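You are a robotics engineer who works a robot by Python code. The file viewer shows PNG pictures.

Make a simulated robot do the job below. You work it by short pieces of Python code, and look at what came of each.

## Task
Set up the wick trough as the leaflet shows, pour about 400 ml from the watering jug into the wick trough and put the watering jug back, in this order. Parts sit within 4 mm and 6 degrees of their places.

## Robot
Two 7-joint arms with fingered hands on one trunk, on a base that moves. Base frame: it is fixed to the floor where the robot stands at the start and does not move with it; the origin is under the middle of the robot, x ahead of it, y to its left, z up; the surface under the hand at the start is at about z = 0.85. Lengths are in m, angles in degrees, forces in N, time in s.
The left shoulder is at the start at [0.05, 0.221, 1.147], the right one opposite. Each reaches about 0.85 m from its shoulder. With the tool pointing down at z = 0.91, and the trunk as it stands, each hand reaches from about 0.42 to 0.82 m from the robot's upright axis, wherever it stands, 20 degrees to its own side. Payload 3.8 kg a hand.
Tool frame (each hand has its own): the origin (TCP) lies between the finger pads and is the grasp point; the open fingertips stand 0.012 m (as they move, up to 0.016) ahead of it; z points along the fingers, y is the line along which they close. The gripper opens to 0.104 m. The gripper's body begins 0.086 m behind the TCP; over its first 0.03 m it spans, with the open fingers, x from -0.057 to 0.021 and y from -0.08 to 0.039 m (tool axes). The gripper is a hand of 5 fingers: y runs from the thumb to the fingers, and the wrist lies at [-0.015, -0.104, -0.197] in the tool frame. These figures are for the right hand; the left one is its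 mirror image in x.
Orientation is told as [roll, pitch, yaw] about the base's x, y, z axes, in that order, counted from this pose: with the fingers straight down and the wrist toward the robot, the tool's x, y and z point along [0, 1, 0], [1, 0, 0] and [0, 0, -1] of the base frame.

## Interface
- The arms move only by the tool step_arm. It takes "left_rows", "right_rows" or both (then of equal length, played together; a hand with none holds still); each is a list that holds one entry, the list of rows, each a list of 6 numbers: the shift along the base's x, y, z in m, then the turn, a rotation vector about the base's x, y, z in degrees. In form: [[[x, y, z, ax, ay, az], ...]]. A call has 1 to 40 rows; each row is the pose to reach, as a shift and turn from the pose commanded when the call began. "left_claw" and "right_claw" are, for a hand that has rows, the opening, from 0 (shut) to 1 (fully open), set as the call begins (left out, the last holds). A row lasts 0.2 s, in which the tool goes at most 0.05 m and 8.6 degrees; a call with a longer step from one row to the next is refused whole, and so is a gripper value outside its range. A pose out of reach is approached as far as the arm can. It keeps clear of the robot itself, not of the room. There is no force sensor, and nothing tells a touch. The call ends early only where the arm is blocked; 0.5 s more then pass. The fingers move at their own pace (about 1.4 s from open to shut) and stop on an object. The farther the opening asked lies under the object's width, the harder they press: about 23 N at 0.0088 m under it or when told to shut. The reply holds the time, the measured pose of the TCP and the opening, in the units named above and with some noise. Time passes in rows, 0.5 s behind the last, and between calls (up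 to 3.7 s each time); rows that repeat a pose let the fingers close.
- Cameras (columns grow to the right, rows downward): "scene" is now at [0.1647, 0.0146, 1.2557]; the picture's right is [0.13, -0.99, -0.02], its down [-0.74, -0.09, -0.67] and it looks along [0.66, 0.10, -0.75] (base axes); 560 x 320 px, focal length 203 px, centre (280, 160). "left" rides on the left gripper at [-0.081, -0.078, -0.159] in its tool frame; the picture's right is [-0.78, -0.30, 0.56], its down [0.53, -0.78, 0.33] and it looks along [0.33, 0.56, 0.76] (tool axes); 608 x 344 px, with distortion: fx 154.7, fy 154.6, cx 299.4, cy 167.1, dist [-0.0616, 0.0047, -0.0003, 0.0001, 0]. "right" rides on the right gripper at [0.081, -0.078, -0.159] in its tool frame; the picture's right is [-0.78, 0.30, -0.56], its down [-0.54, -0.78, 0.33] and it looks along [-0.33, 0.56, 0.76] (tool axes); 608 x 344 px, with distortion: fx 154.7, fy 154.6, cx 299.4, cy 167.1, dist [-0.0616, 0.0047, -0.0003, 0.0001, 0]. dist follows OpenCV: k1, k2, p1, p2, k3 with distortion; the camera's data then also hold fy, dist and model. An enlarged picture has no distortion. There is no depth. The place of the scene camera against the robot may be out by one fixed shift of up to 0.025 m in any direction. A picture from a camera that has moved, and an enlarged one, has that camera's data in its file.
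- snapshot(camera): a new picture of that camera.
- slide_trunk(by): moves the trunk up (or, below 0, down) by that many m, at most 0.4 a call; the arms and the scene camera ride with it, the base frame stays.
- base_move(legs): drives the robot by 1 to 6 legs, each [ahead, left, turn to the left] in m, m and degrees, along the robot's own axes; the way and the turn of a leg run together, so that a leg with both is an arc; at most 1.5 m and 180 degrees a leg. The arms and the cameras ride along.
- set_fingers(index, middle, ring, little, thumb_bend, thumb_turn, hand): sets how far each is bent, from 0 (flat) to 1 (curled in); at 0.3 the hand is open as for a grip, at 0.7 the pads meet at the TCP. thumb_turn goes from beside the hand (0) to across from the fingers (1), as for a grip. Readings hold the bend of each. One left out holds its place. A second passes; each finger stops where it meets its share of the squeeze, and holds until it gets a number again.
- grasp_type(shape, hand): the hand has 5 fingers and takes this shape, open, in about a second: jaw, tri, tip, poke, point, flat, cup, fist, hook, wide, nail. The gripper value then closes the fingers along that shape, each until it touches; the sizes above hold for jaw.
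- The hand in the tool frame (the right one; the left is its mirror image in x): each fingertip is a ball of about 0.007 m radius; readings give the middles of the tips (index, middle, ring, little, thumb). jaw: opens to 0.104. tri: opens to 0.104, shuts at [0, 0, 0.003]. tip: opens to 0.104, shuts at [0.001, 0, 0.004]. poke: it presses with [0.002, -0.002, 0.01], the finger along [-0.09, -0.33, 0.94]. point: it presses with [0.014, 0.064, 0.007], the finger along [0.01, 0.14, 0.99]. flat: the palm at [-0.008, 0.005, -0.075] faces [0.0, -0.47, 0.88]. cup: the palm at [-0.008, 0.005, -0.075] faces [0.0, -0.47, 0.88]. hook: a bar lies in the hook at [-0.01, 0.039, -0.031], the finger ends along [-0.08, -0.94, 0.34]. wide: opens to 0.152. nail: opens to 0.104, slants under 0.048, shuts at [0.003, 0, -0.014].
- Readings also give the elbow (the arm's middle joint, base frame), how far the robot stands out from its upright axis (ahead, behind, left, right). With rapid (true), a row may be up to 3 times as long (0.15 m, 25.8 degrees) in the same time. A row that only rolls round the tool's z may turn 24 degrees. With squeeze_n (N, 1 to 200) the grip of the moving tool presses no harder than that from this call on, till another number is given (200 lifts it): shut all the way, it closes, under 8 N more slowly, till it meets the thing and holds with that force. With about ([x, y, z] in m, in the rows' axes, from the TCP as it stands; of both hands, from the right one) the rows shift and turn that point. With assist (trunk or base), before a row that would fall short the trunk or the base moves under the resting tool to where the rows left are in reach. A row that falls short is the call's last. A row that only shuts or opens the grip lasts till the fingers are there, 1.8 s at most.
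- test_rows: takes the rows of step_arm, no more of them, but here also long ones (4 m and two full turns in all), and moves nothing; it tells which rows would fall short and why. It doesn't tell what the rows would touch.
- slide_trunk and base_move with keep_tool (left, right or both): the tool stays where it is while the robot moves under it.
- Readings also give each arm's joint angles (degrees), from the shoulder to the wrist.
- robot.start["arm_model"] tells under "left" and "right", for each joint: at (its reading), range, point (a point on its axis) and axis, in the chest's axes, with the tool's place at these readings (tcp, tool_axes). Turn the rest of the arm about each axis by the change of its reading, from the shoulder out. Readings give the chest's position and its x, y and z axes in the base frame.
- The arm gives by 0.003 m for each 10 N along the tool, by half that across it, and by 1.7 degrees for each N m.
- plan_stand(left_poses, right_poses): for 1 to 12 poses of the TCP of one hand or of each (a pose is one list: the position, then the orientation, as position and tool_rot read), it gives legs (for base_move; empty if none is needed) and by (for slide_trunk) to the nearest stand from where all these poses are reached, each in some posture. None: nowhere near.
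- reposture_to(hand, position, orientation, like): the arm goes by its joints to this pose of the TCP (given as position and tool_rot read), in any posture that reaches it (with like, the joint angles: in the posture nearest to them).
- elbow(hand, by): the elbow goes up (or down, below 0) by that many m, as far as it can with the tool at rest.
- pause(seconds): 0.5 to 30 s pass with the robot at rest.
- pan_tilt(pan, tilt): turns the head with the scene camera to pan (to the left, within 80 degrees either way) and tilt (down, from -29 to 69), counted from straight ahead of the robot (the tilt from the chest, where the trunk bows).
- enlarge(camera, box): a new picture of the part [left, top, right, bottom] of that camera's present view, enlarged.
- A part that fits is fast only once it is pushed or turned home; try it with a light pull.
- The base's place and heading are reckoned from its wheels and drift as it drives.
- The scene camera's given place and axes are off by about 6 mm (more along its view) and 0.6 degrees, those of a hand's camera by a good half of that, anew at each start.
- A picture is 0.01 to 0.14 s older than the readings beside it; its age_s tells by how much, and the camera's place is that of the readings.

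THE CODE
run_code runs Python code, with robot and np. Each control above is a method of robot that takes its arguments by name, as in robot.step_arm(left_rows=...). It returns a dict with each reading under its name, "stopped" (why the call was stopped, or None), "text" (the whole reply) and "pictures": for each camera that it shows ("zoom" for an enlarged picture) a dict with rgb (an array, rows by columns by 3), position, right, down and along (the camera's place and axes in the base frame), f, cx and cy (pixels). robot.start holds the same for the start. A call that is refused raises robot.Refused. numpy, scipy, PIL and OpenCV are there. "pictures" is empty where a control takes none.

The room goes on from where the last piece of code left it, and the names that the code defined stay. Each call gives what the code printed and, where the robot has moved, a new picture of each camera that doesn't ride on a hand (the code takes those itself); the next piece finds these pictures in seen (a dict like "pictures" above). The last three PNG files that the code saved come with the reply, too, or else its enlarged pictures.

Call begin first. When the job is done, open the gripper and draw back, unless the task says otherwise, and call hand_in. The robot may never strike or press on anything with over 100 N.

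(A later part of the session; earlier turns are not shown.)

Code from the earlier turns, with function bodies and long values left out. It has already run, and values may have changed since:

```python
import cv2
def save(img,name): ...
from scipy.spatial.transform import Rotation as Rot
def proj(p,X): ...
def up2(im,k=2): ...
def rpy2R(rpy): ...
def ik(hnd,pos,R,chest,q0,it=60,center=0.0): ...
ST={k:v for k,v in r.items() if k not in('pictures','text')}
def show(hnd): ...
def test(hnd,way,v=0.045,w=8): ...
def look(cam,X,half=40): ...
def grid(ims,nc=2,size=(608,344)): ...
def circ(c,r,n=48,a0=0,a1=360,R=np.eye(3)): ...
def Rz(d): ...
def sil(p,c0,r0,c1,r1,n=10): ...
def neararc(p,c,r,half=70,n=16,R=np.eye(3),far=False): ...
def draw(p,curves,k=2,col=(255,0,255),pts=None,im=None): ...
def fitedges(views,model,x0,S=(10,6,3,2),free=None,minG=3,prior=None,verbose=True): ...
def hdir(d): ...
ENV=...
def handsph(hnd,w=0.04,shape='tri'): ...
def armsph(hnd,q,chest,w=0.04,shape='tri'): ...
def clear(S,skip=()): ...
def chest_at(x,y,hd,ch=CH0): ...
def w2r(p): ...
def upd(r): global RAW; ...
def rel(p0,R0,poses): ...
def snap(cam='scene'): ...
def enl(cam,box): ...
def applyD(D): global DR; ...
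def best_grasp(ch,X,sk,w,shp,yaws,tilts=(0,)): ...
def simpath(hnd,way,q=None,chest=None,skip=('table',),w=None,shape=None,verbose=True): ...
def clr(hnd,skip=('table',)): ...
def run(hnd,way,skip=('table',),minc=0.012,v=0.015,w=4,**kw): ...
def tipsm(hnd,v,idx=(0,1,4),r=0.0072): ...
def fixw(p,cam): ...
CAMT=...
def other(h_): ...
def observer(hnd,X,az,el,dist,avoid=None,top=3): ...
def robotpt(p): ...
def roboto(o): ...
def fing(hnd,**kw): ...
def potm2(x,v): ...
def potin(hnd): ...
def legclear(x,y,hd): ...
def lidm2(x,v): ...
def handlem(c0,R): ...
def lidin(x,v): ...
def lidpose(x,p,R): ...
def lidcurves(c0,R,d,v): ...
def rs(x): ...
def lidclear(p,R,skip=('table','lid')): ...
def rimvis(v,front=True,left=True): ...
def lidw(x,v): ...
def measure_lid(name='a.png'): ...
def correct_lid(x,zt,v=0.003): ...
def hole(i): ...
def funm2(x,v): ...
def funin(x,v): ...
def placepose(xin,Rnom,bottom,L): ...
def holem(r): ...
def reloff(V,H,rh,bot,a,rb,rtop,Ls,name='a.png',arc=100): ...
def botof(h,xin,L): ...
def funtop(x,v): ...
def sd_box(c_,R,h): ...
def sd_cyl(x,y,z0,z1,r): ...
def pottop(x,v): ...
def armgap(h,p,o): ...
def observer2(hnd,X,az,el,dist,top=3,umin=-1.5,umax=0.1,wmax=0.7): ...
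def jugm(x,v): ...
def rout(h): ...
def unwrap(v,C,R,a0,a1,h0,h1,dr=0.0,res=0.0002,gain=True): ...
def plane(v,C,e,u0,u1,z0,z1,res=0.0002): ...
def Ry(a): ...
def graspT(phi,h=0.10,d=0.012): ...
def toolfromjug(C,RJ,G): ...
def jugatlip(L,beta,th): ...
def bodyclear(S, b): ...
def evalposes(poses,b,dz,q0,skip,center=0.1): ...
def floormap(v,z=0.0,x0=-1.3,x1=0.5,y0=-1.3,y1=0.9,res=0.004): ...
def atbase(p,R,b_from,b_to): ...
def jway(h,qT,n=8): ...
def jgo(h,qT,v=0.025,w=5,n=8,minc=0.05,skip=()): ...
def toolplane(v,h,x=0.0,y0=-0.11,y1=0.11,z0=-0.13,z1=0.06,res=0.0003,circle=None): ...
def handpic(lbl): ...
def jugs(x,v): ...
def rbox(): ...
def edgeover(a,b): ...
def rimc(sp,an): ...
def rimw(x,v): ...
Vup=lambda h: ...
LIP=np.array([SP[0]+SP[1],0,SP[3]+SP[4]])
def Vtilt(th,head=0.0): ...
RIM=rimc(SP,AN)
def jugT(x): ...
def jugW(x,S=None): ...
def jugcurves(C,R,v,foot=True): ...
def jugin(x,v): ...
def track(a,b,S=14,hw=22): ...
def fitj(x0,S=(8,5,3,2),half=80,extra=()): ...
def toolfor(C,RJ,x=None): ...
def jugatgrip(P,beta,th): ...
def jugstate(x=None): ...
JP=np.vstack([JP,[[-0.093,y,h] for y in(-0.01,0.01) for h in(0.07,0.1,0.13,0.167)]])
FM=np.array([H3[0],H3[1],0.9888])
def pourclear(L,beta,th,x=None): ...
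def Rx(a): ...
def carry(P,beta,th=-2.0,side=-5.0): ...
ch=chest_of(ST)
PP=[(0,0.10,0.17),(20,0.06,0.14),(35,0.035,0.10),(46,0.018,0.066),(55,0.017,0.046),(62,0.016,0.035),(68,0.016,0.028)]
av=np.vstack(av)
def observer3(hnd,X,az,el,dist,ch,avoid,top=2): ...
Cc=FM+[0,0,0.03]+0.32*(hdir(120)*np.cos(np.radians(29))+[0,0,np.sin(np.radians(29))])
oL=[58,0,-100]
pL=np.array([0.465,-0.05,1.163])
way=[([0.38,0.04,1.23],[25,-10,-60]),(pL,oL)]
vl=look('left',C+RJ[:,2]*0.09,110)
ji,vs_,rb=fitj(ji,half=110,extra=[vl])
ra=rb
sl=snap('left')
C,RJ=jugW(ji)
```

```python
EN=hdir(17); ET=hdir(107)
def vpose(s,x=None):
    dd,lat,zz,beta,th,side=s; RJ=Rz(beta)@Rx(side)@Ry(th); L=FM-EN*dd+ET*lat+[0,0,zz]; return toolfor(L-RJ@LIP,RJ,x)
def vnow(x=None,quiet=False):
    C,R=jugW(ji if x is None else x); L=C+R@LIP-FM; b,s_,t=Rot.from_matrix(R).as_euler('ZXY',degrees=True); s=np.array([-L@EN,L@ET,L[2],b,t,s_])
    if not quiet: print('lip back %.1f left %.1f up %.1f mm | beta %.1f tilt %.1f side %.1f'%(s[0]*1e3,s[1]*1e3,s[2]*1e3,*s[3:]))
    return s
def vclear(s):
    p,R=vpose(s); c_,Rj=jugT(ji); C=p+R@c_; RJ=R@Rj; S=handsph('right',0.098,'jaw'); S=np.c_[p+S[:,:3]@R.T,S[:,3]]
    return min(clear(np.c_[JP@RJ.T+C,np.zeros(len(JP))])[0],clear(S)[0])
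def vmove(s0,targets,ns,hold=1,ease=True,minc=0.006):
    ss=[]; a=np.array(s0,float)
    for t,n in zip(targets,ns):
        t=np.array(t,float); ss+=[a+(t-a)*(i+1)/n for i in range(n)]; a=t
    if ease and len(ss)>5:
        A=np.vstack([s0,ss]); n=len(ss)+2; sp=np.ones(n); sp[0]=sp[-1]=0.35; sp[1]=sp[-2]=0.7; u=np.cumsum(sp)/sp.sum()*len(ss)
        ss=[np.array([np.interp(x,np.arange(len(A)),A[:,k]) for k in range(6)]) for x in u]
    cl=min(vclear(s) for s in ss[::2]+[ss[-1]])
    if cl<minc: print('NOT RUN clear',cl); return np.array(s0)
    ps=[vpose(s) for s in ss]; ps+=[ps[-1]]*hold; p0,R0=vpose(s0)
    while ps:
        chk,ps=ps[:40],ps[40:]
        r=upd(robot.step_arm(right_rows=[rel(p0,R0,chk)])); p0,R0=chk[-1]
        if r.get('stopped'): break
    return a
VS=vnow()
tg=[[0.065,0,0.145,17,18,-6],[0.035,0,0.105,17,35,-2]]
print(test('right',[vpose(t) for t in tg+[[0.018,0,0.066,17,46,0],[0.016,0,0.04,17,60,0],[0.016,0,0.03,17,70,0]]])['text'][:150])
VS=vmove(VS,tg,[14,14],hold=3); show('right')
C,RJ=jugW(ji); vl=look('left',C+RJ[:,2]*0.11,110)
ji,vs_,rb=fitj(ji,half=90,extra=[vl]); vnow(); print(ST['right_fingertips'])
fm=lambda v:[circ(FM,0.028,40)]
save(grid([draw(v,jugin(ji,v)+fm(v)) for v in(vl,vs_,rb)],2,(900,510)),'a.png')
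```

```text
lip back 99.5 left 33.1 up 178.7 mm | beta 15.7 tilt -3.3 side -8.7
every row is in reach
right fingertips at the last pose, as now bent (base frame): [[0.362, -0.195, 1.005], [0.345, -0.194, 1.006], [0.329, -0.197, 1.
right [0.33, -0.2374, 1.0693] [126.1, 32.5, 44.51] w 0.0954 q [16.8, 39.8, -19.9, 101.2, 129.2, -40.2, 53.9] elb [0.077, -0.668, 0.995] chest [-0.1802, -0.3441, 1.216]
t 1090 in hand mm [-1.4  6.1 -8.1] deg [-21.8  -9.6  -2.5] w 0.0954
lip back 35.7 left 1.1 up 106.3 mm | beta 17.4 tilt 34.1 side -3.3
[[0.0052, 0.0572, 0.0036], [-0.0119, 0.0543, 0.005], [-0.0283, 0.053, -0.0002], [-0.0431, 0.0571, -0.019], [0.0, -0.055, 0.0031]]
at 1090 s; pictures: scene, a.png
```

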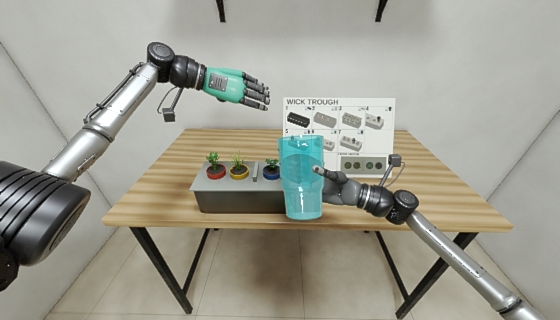

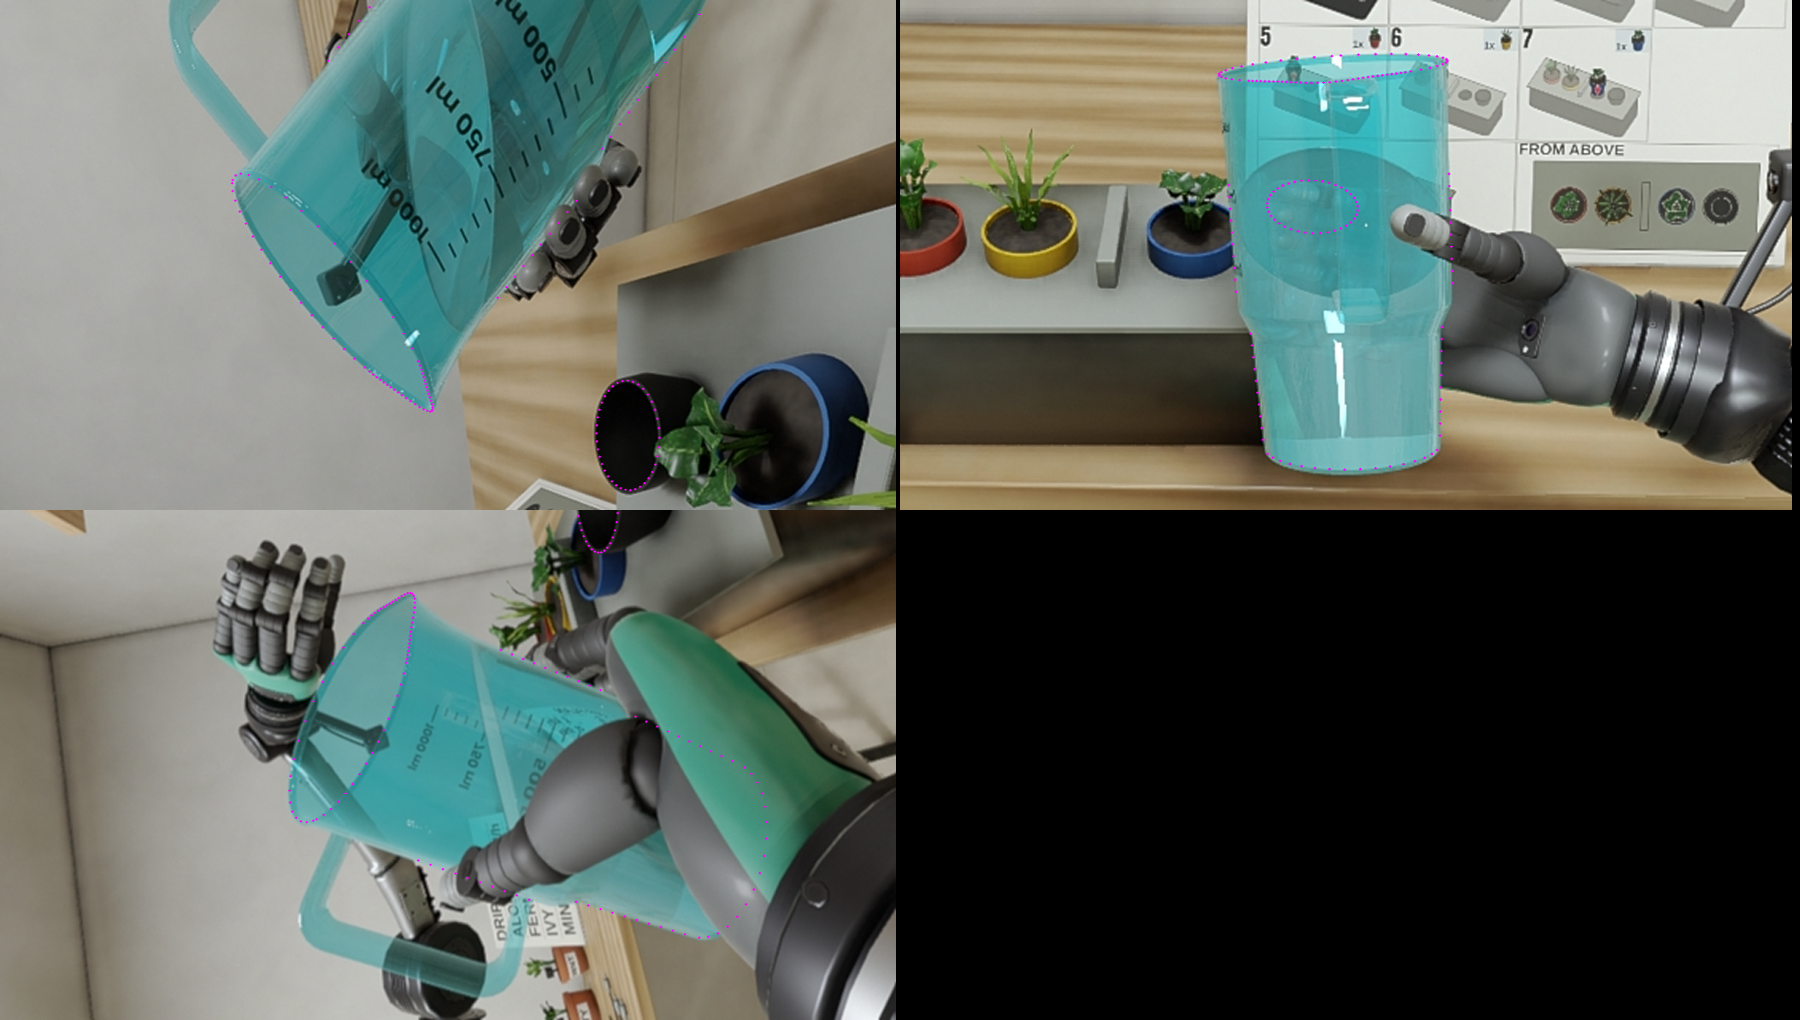

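```python
def pplane(v,u0=-0.10,u1=0.05,z0=-0.045,z1=0.11,res=0.00025,e=None):
    e=EN if e is None else e
    U,Z=np.meshgrid(np.arange(u0,u1,res),np.arange(z1,z0,-res)); P=FM+U.ravel()[:,None]*e+Z.ravel()[:,None]*np.array([0,0,1.])
    uv=proj(v,P).reshape(U.shape+(2,)).astype(np.float32)-0.5; im=cv2.remap(np.ascontiguousarray(v['rgb']),uv[...,0],uv[...,1],cv2.INTER_CUBIC).copy()
    for k in range(-200,201,10):
        x=int(round((k/1000-u0)/res)); y=int(round((z1-k/1000)/res))
        if 0<=x<im.shape[1]: im[:8,x]=(255,0,255); im[-8:,x]=(255,0,255); (k%20==0) and cv2.putText(im,str(k),(x-10,20),0,0.35,(255,255,0),1)
        if 0<=y<im.shape[0]: im[y,:8]=(255,0,255); (k%20==0) and cv2.putText(im,str(k),(10,y+4),0,0.35,(255,255,0),1)
    for k in(-0.028,0,0.028): im[::12,int(round((k-u0)/res))]=(255,0,255)
    im[int(z1/res),::12]=(255,0,255)
    return im
def pourviews():
    X=FM-EN*0.025+[0,0,0.035]; return look('left',X,70),look('right',X,85)
VS=vnow()
VS=vmove(VS,[[0.018,0,0.074,17,44,-1]],[12],hold=3); show('right')
vl,vr=pourviews()
C,RJ=jugW(ji); vl2=look('left',C+RJ[:,2]*0.11,110)
ji,vs_,rb=fitj(ji,half=90,extra=[vl2]); vnow(); print(ST['right_fingertips'])
save(np.hstack([pplane(vl),pplane(vr)]),'a.png')
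save(grid([draw(v,jugin(ji,v)+fm(v)) for v in(vl2,vs_)],2,(900,510)),'b.png')
```

```text
lip back 35.7 left 1.1 up 106.3 mm | beta 17.4 tilt 34.1 side -3.3
right [0.3447, -0.2301, 1.0538] [134.3, 40.2, 48.51] w 0.0989 q [18.6, 41.3, -23.9, 99.4, 130.5, -37.1, 62.2] elb [0.084, -0.674, 1.005] chest [-0.1802, -0.3441, 1.2161]
t 1093 in hand mm [-1.8  4.5 -8.6] deg [-22.3  -9.3  -0.9] w 0.0989
lip back 17.4 left 2.6 up 74.4 mm | beta 18.3 tilt 44.1 side -0.5
[[0.0061, 0.0581, 0.0034], [-0.0109, 0.0537, 0.0054], [-0.0286, 0.0525, 0.0021], [-0.0431, 0.0571, -0.019], [-0.0009, -0.0557, 0.0028]]
at 1095 s; pictures: scene, a.png, b.png
```

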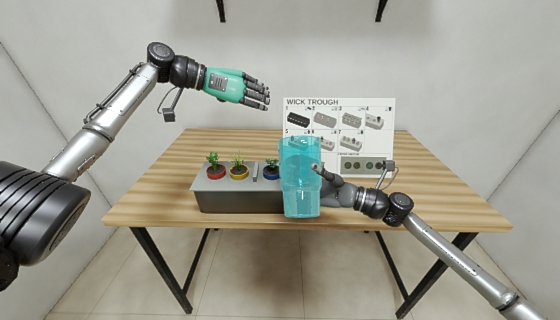

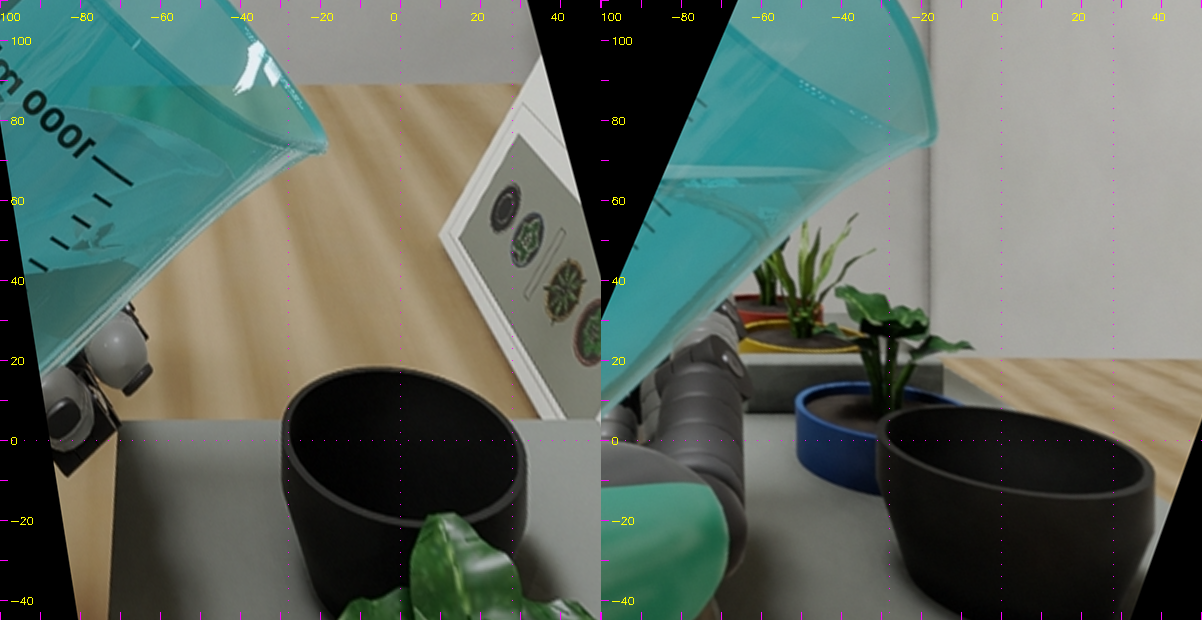

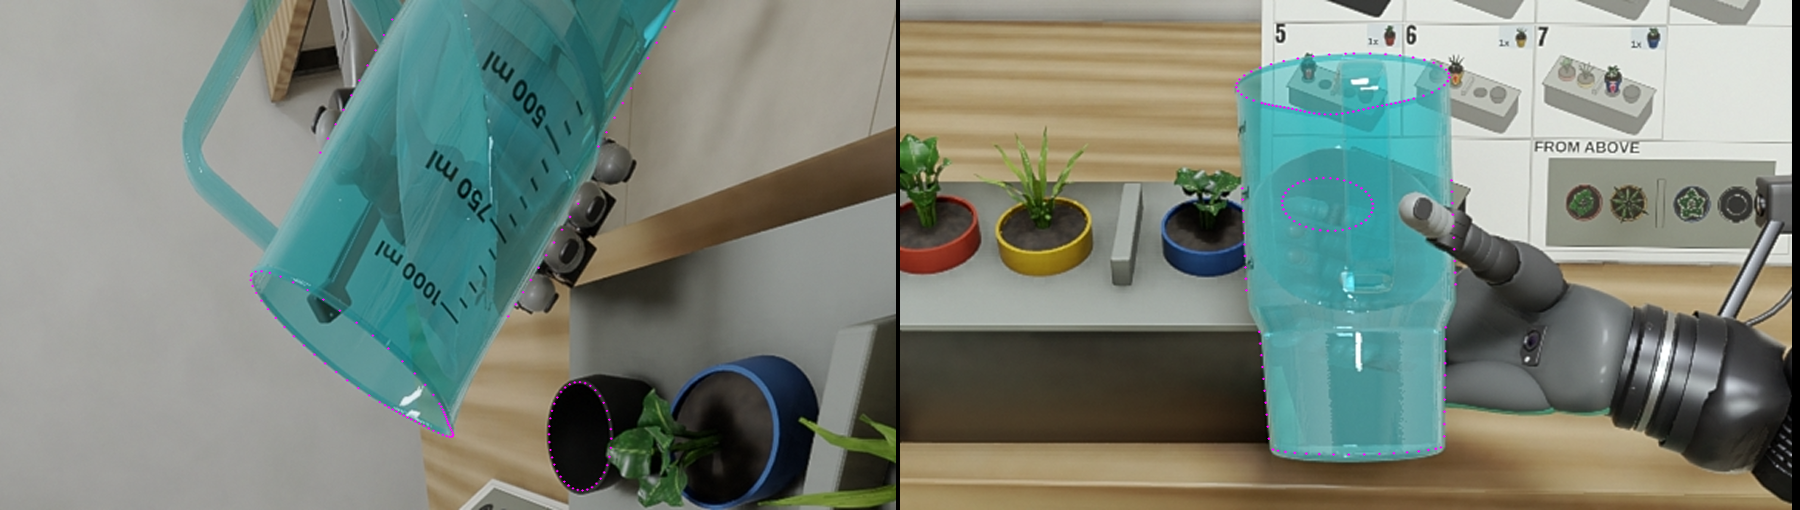

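```python
ZT={}
for th in(44,46,48,50,52,55,58,61,64,67,70):
    for zz in np.arange(0.016,0.09,0.001):
        if vclear([0.017,0,zz,17,th,0])>0.010: break
    ZT[th]=round(zz,3)
print(ZT)
zof=lambda th:float(np.interp(th,list(ZT),list(ZT.values())))+0.002
VS=vnow()
VS=vmove(VS,[[0.017,0,zof(46.5),17.5,46.5,0]],[8],hold=3); show('right')
vl,vr=pourviews()
C,RJ=jugW(ji); vl2=look('left',C+RJ[:,2]*0.11,110)
ji2,vs_,rb=fitj(ji,half=90,extra=[vl2]); vnow(ji2); print(VS)
save(np.hstack([pplane(vl),pplane(vr)]),'a.png')
sr=look('right',FM-EN*0.08+[0,0,-0.02],130)
save(grid([draw(vl2,jugin(ji2,vl2)+fm(vl2)),sr['rgb']],2,(900,510)),'b.png')
```

```text
{44: np.float64(0.061), 46: np.float64(0.058), 48: np.float64(0.054), 50: np.float64(0.05), 52: np.float64(0.045), 55: np.float64(0.041), 58: np.float64(0.037), 61: np.float64(0.032), 64: np.float64(0.027), 67: np.float64(0.022), 70: np.float64(0.016)}
lip back 17.4 left 2.6 up 74.4 mm | beta 18.3 tilt 44.1 side -0.5
right [0.3441, -0.2307, 1.0425] [136.5, 41.9, 49.51] w 0.0966 q [17.4, 41.1, -24.1, 99.2, 130.7, -36.6, 63.0] elb [0.078, -0.676, 0.999] chest [-0.1802, -0.344, 1.2161]
t 1098 in hand mm [ -3.2   3.7 -10.2] deg [-22.6 -11.6  -0.2] w 0.0966
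lip back 20.4 left 1.9 up 63.5 mm | beta 18.3 tilt 44.1 side 0.0
[ 0.017  0.     0.059 17.5   46.5    0.   ]
at 1098 s; pictures: scene, a.png, b.png
```

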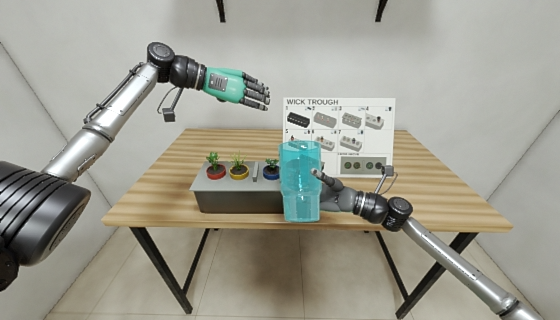

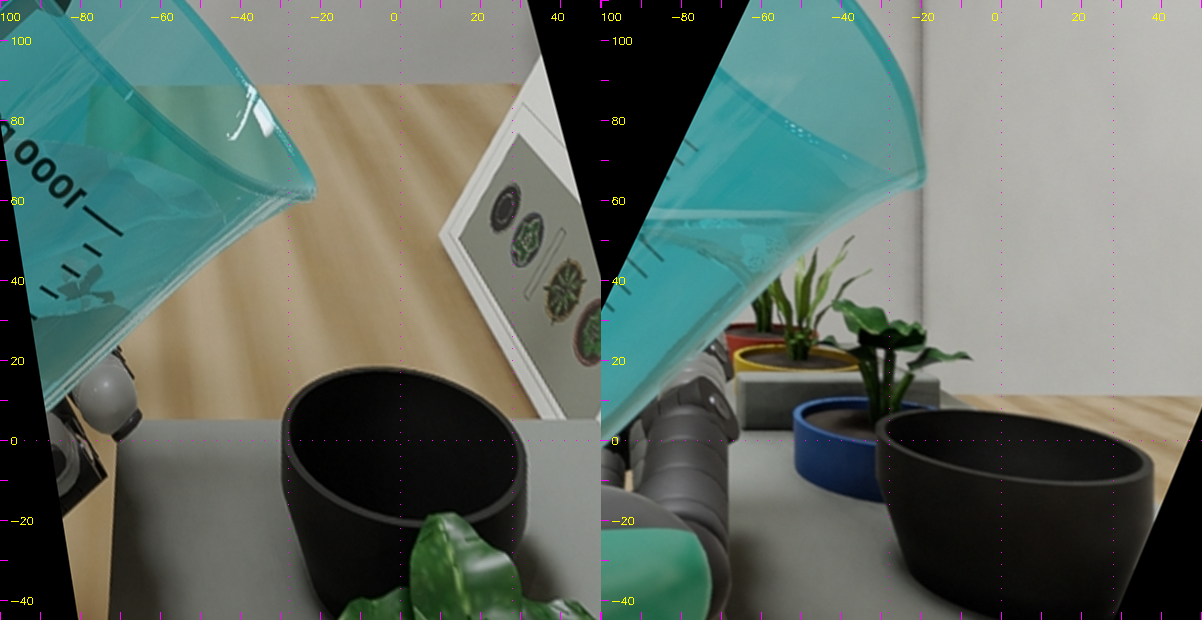

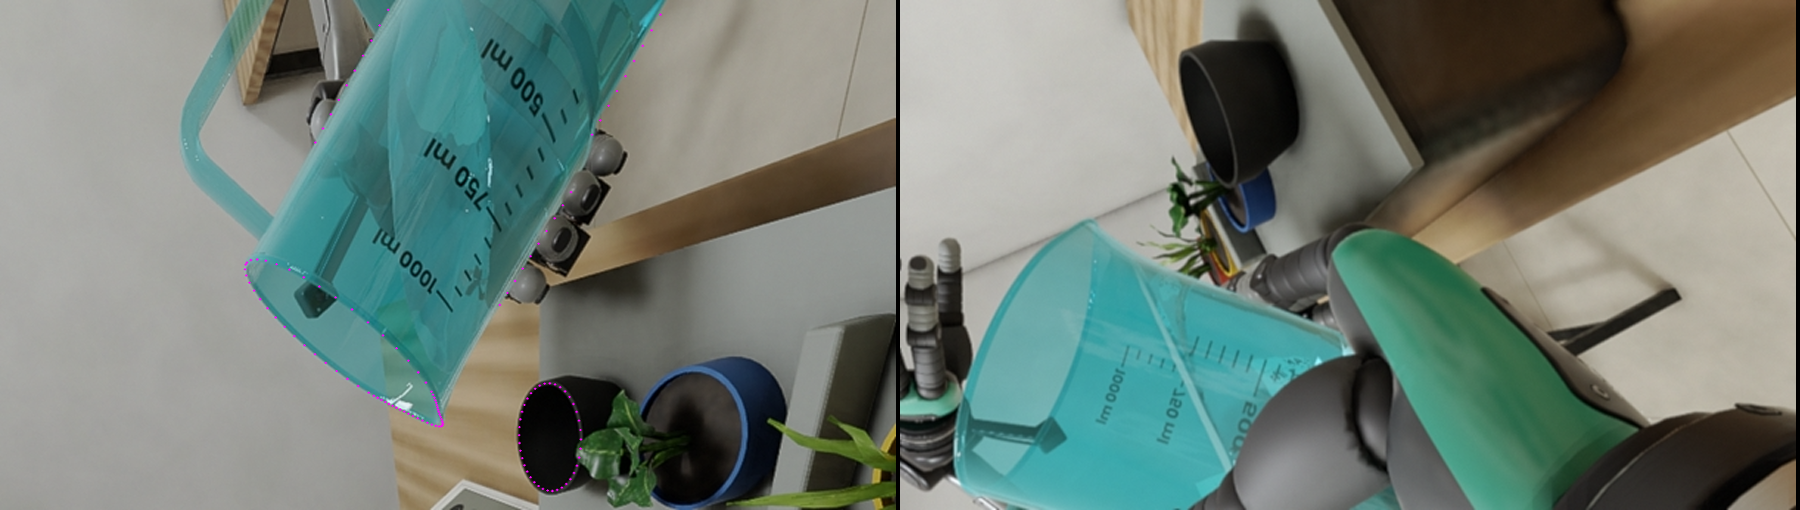

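```python
def step(dth=0,fwd=0,left=0,up=None,n=8,hold=2,ease=True):
    global VS
    t=VS.copy(); t[4]+=dth; t[0]-=fwd; t[1]+=left; t[2]+=(zof(t[4])-zof(VS[4])) if up is None else up
    VS=vmove(VS,[t],[n],hold=hold,ease=ease); print('t %.1f'%ST['clock'],'VS',(VS[:3]*1000).round(1),VS[3:].round(1),'tips',ST['right_fingertips'][0],ST['right_fingertips'][4])
step(3,fwd=0.005,left=-0.001,n=8)
vl,vr=pourviews()
save(np.hstack([pplane(vl),pplane(vr)]),'a.png')
```

```text
t 1100.4 VS [12. -1. 53.] [17.5 49.5  0. ] tips [0.0074, 0.0564, 0.0043] [-0.0023, -0.0567, 0.0016]
at 1101 s; pictures: scene, a.png
```

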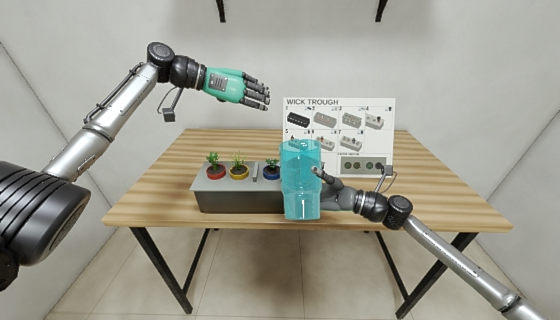

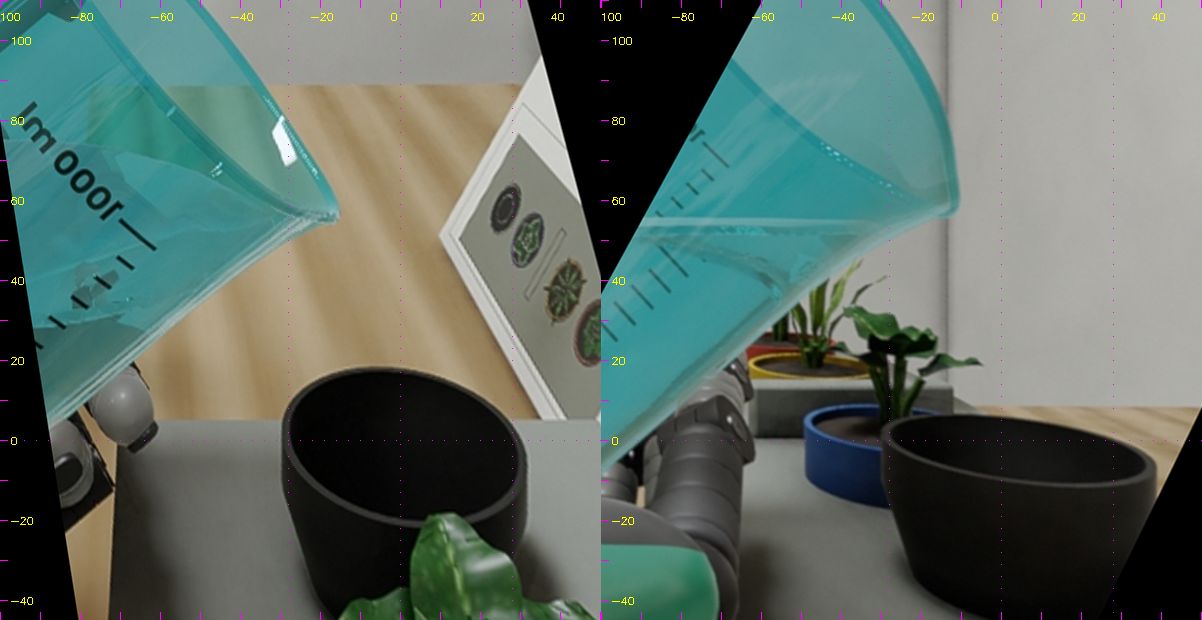

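```python
step(3,n=9,hold=1)
vl,vr=pourviews()
save(np.hstack([pplane(vl),pplane(vr)]),'a.png')
```

```text
t 1103.2 VS [12.  -1.  46.3] [17.5 52.5  0. ] tips [0.0074, 0.0564, 0.0043] [-0.0023, -0.0567, 0.0016]
at 1104 s; pictures: scene, a.png
```

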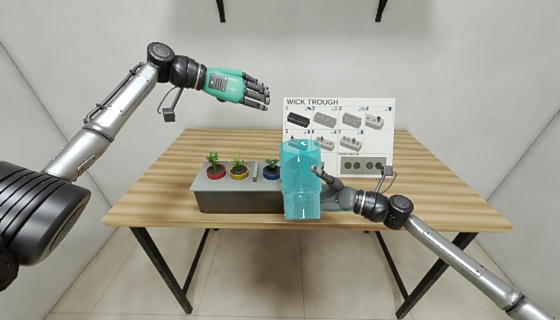

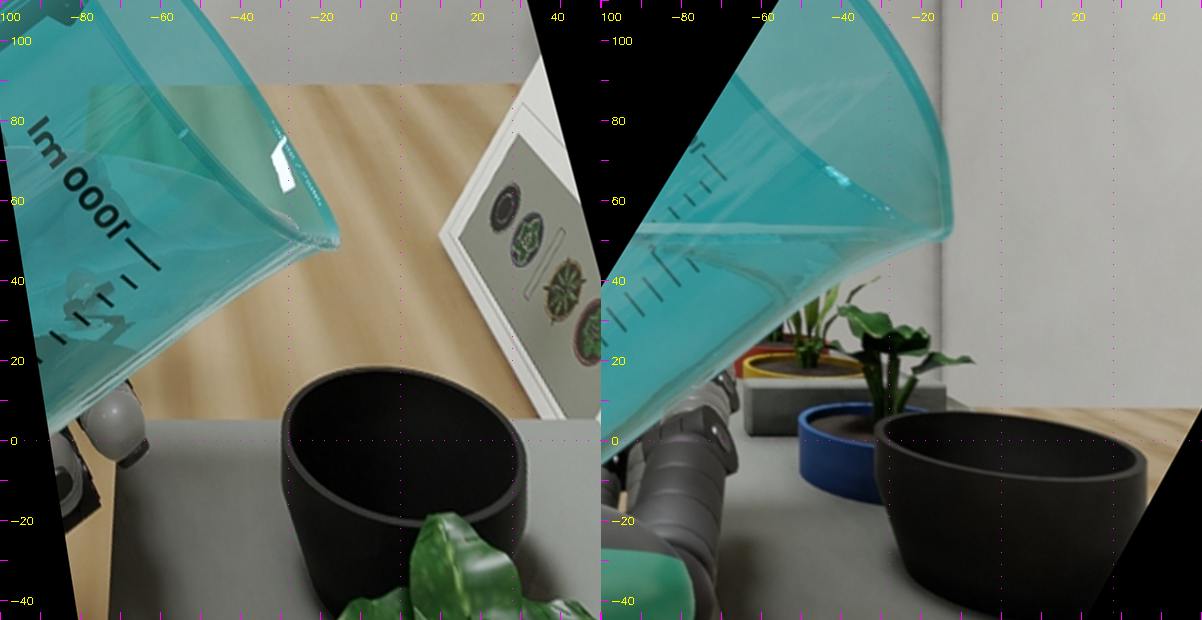

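```python
step(2,n=6,hold=1)
vl,vr=pourviews()
save(np.hstack([pplane(vl),pplane(vr)]),'a.png')
```

```text
t 1105.4 VS [12.  -1.  43.7] [17.5 54.5  0. ] tips [0.0074, 0.0564, 0.0043] [-0.0023, -0.0567, 0.0016]
at 1108 s; pictures: scene, a.png
```

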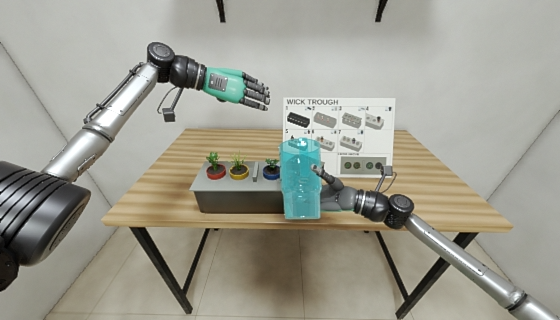

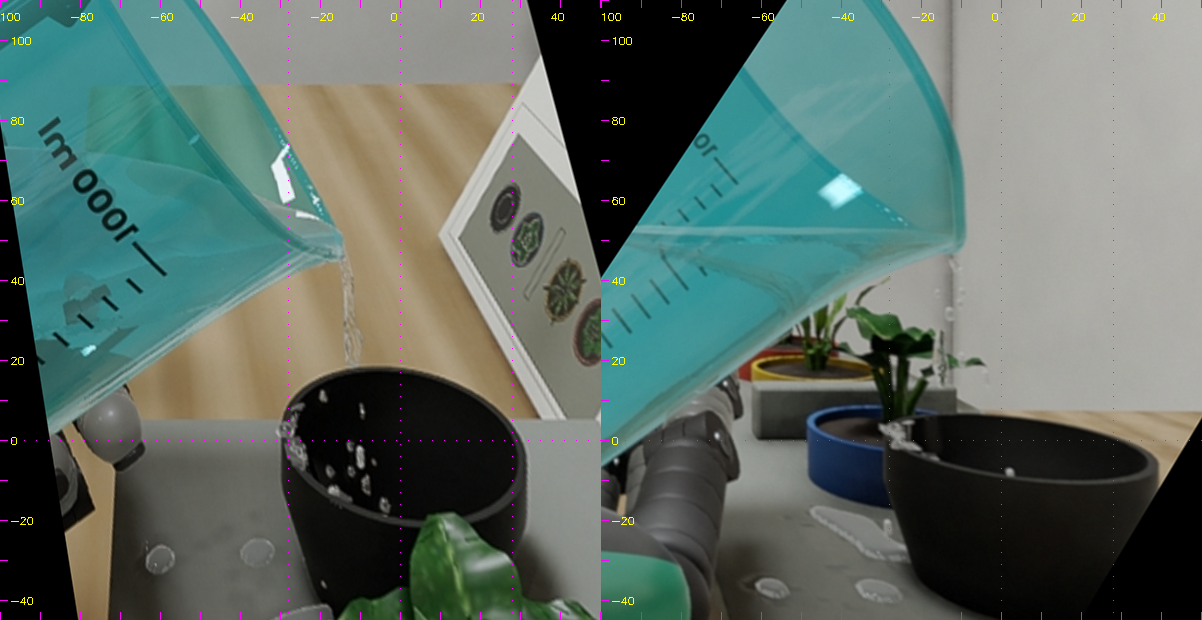

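```python
step(-5,fwd=0.010,up=0.016,n=3,hold=2,ease=False)
vl,vr=pourviews()
save(np.hstack([pplane(vl),pplane(vr)]),'a.png')
z1=look('left',FM+[-0.02,0,-0.03],50); z2=look('right',FM+[-0.03,0.0,-0.03],75)
save(grid([z1['rgb'],z2['rgb']],2,(900,510)),'b.png')
```

```text
t 1112.9 VS [ 2.  -1.  59.7] [17.5 49.5  0. ] tips [0.0074, 0.0564, 0.0043] [-0.0023, -0.0567, 0.0016]
at 1118 s; pictures: scene, a.png, b.png
```

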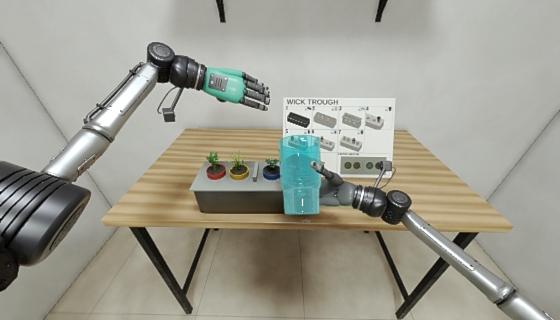

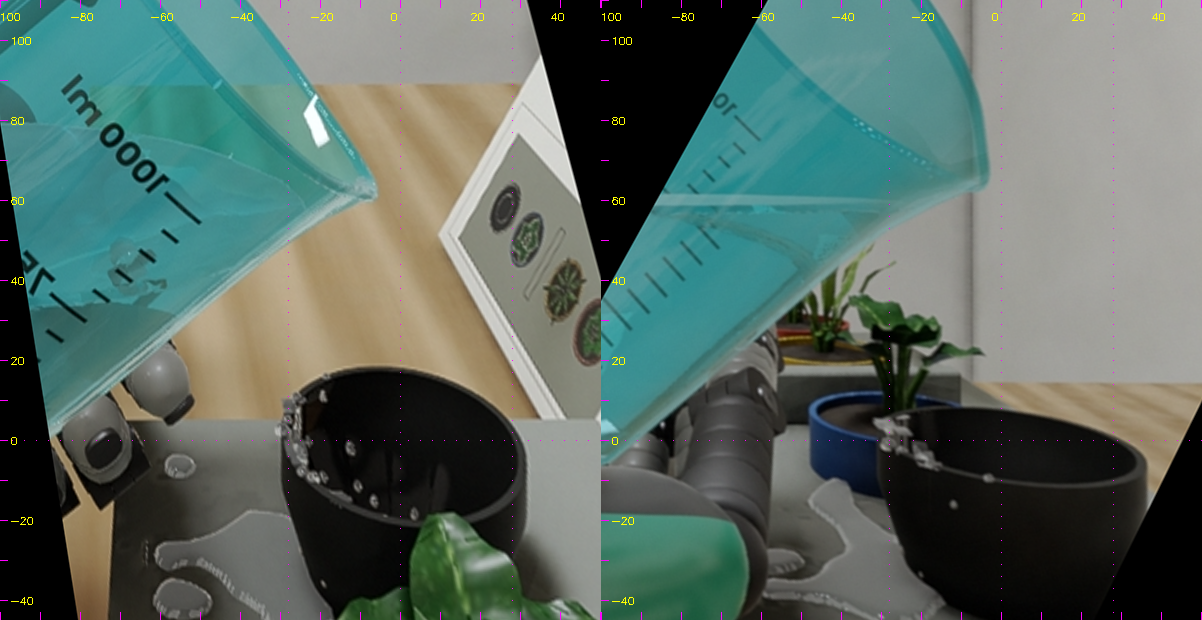

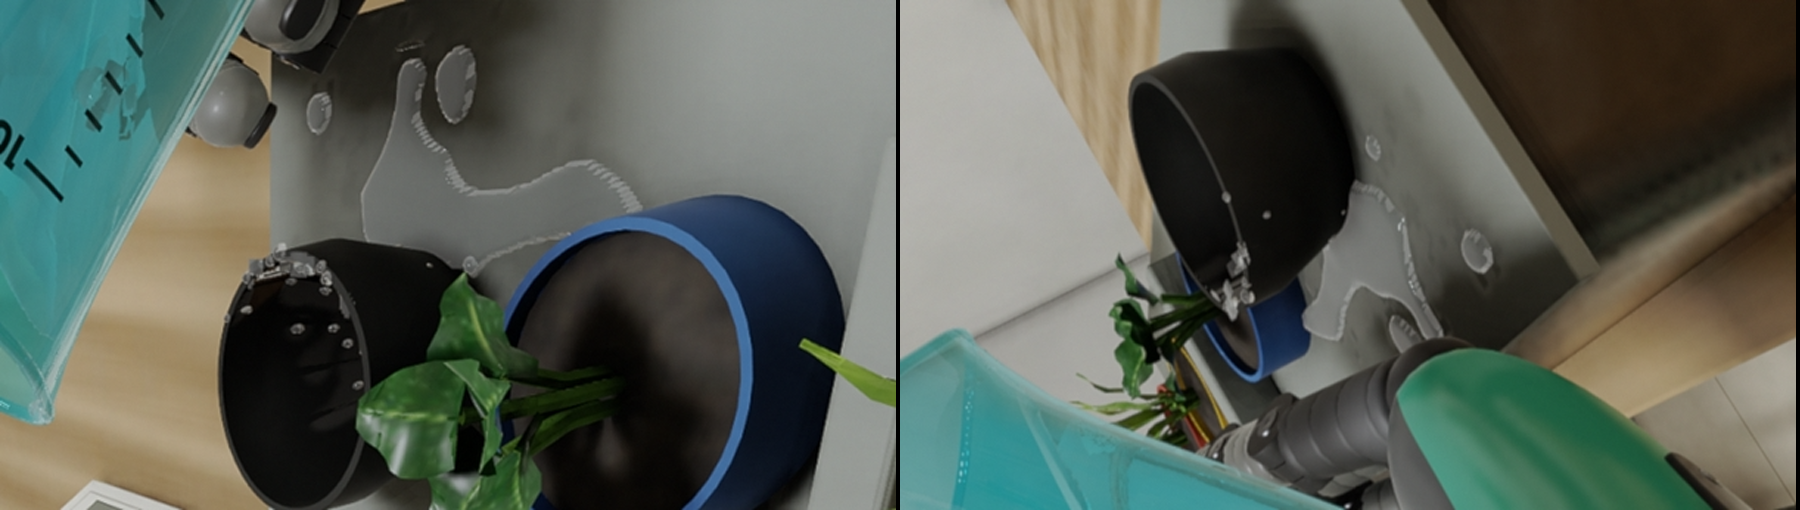

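```python
def topmap(v,z,n0=-0.11,n1=0.04,t0=-0.08,t1=0.11,res=0.00025):
    T,N=np.meshgrid(np.arange(t1,t0,-res),np.arange(n1,n0,-res)); P=np.array([FM[0],FM[1],z])+N.ravel()[:,None]*EN+T.ravel()[:,None]*ET
    uv=proj(v,P).reshape(T.shape+(2,)).astype(np.float32)-0.5; im=cv2.remap(np.ascontiguousarray(v['rgb']),uv[...,0],uv[...,1],cv2.INTER_CUBIC).copy()
    for k in range(-200,201,20):
        x=int(round((t1-k/1000)/res)); y=int(round((n1-k/1000)/res))
        if 0<=x<im.shape[1]: im[::16,x]=(255,0,255); cv2.putText(im,str(k),(x-10,14),0,0.4,(255,255,0),1)
        if 0<=y<im.shape[0]: im[y,::16]=(255,0,255); cv2.putText(im,str(k),(4,y+4),0,0.4,(255,255,0),1)
    return im
save(np.hstack([topmap(z1,0.9545),topmap(z2,0.9545)]),'a.png')
zs=look('scene',[0.33,-0.22,0.87],90); zf=look('scene',[0.30,-0.22,0.0],90)
zu=look('right',FM-EN*0.035+[0,0,0.04],51); zt=look('left',FM-EN*0.10+[0,0,-0.10],60)
save(grid([zs['rgb'],zf['rgb'],zu['rgb'],zt['rgb']],2,(900,510)),'b.png')
```

```text
at 1125 s; pictures: a.png, b.png
```

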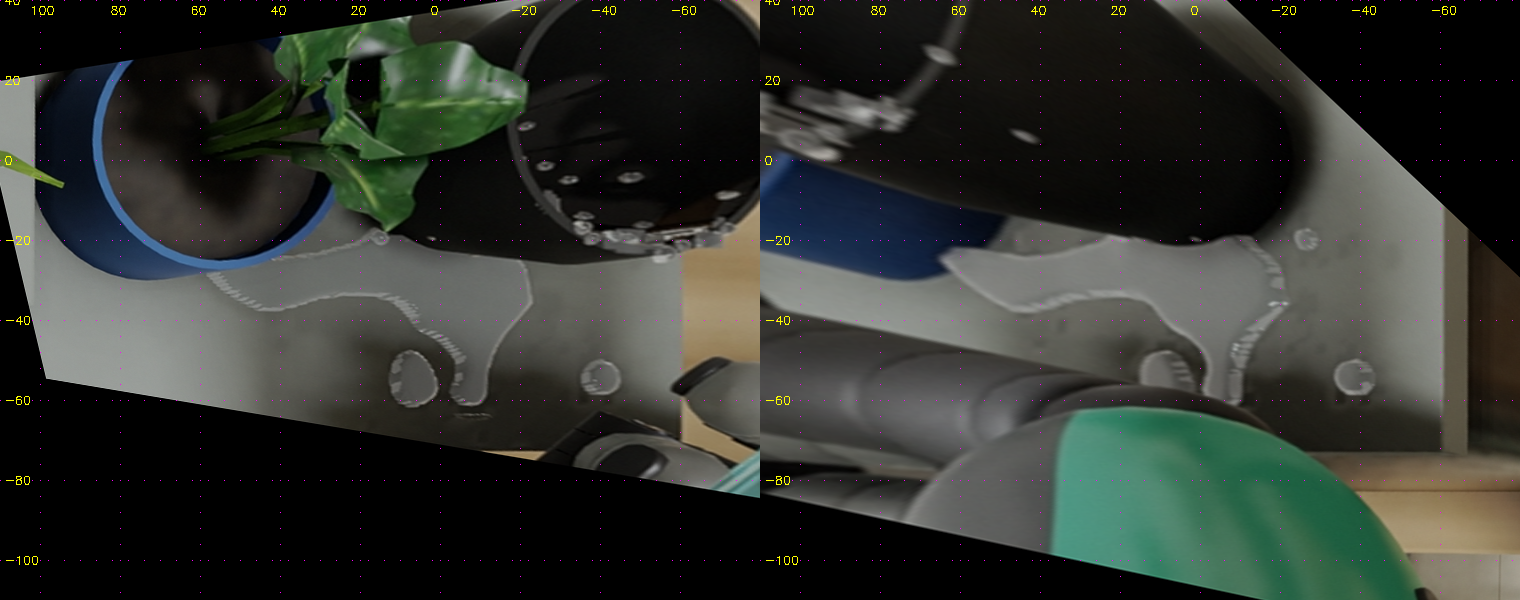

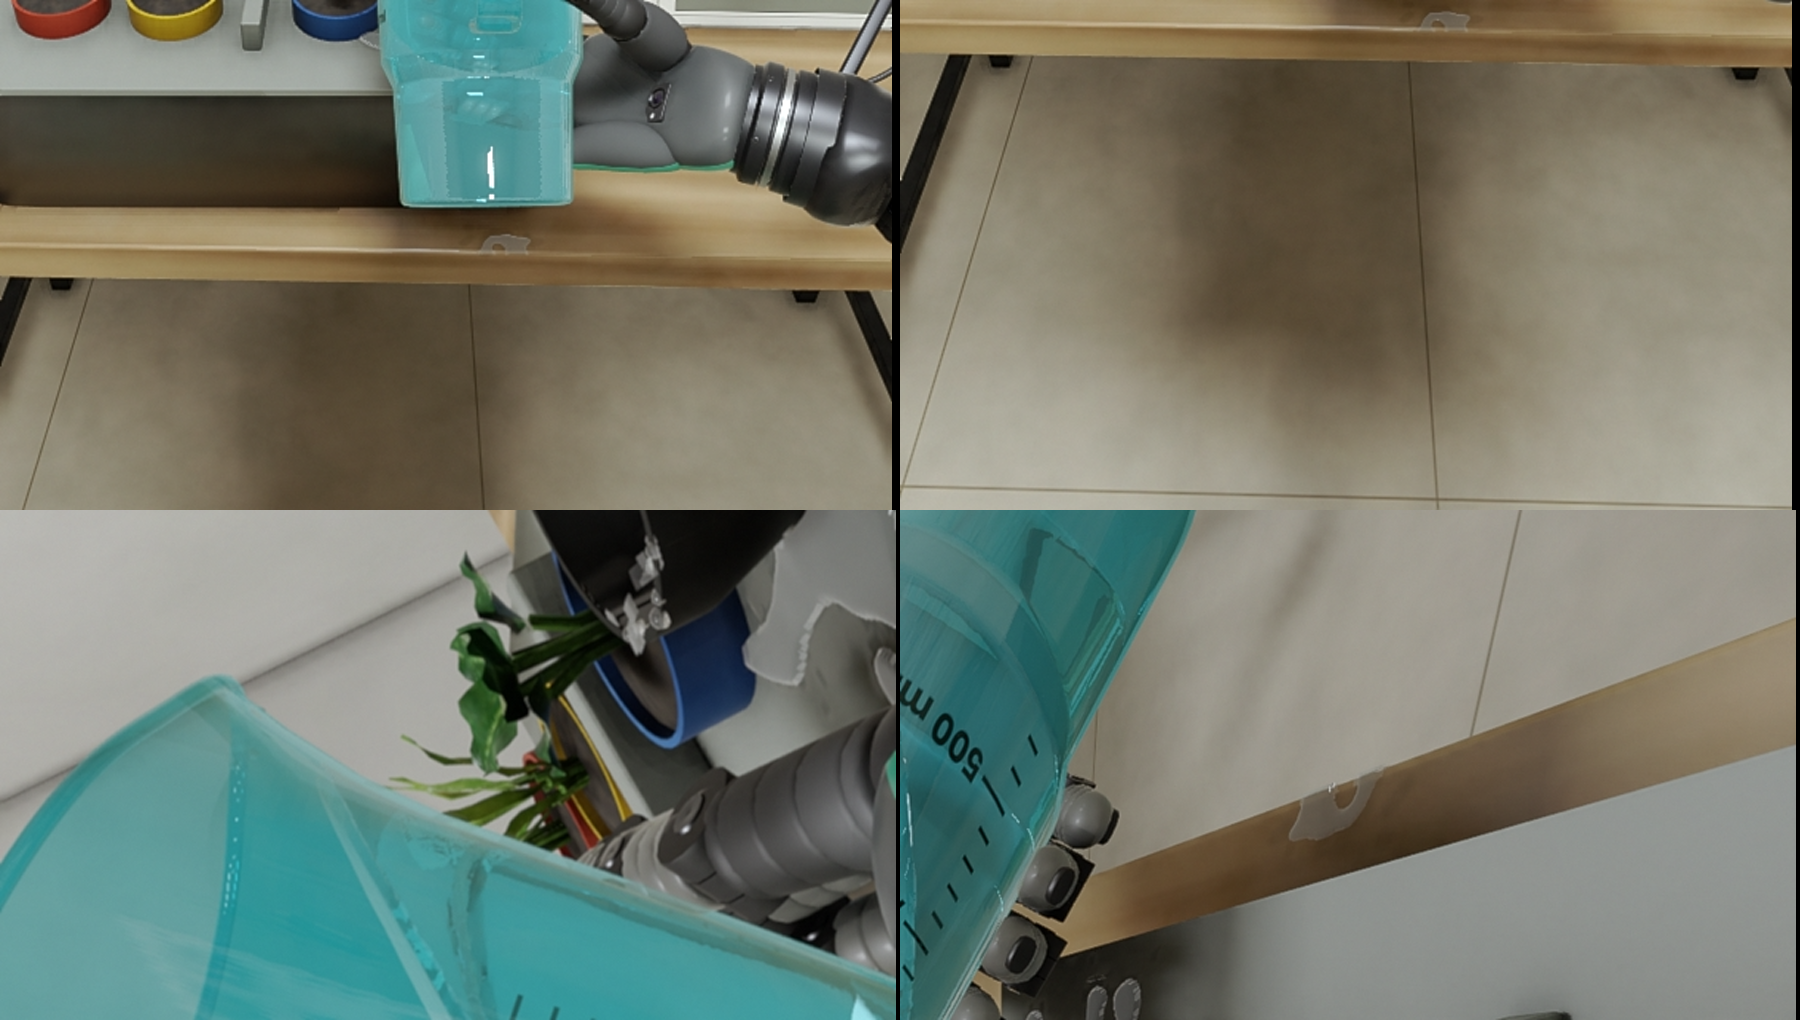

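```python
def rout(h): return np.interp(h,[0,0.056,0.067,0.1775],[0.0407,0.0443,0.0497,0.0518])
def jugcurves(C,R,v,foot=True):
    c_=lambda h:C+R[:,2]*h
    out=[RIM@R.T+C]
    d=R.T@(v['position']-C)
    ss=sil(v,c_(0.075),rout(0.075),c_(0.125),rout(0.125),14)+sil(v,c_(0.004),rout(0.004),c_(0.05),rout(0.05),14)
    return out+ss+[neararc(v,c_(0.001),0.0407,70,R=R)]
def fitall(x0):
    C,RJ=jugW(x0); vl2=look('left',C+RJ[:,2]*0.10,115); vs_=look('scene',C+RJ[:,2]*0.09,70); rb=rbox()
    x=fitedges([vl2,vs_,rb],jugin,x0,S=(8,5,3,2),minG=2,verbose=False); print('t %.0f'%ST['clock'],'in hand mm',(x[:3]*1000).round(1),'deg',x[3:].round(1),'w',ST['right_width']); vnow(x)
    return x,[vl2,vs_,rb]
upd(robot.pause(seconds=0.5))
jiV=ji.copy(); ji,VV=fitall(ji2); print('virtual',VS)
save(grid([draw(v,jugin(ji,v)+fm(v)) for v in VV],2,(900,510)),'a.png')
for dd in(0.008,0.004,0.0):
    o=[]
    for th in(42,46,50,53,56,59,62,65,68):
        for zz in np.arange(0.014,0.09,0.001):
            if vclear([dd,0,zz,17,th,0])>0.007: break
        o.append((th,round(float(zz),3)))
    print(dd,o)
```

```text
t 1130 in hand mm [ -4.3   5.4 -10.1] deg [-23.3 -12.1  -1.6] w 0.0957
lip back 6.0 left 0.4 up 63.8 mm | beta 17.7 tilt 47.1 side -1.4
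virtual [ 0.002  -0.001   0.0597 17.5    49.5     0.    ]
0.008 [(42, 0.071), (46, 0.061), (50, 0.054), (53, 0.049), (56, 0.042), (59, 0.038), (62, 0.034), (65, 0.03), (68, 0.025)]
0.004 [(42, 0.08), (46, 0.065), (50, 0.055), (53, 0.05), (56, 0.045), (59, 0.039), (62, 0.035), (65, 0.031), (68, 0.027)]
0.0 [(42, 0.085), (46, 0.067), (50, 0.058), (53, 0.051), (56, 0.047), (59, 0.041), (62, 0.035), (65, 0.031), (68, 0.027)]
at 1133 s; pictures: scene, a.png
```

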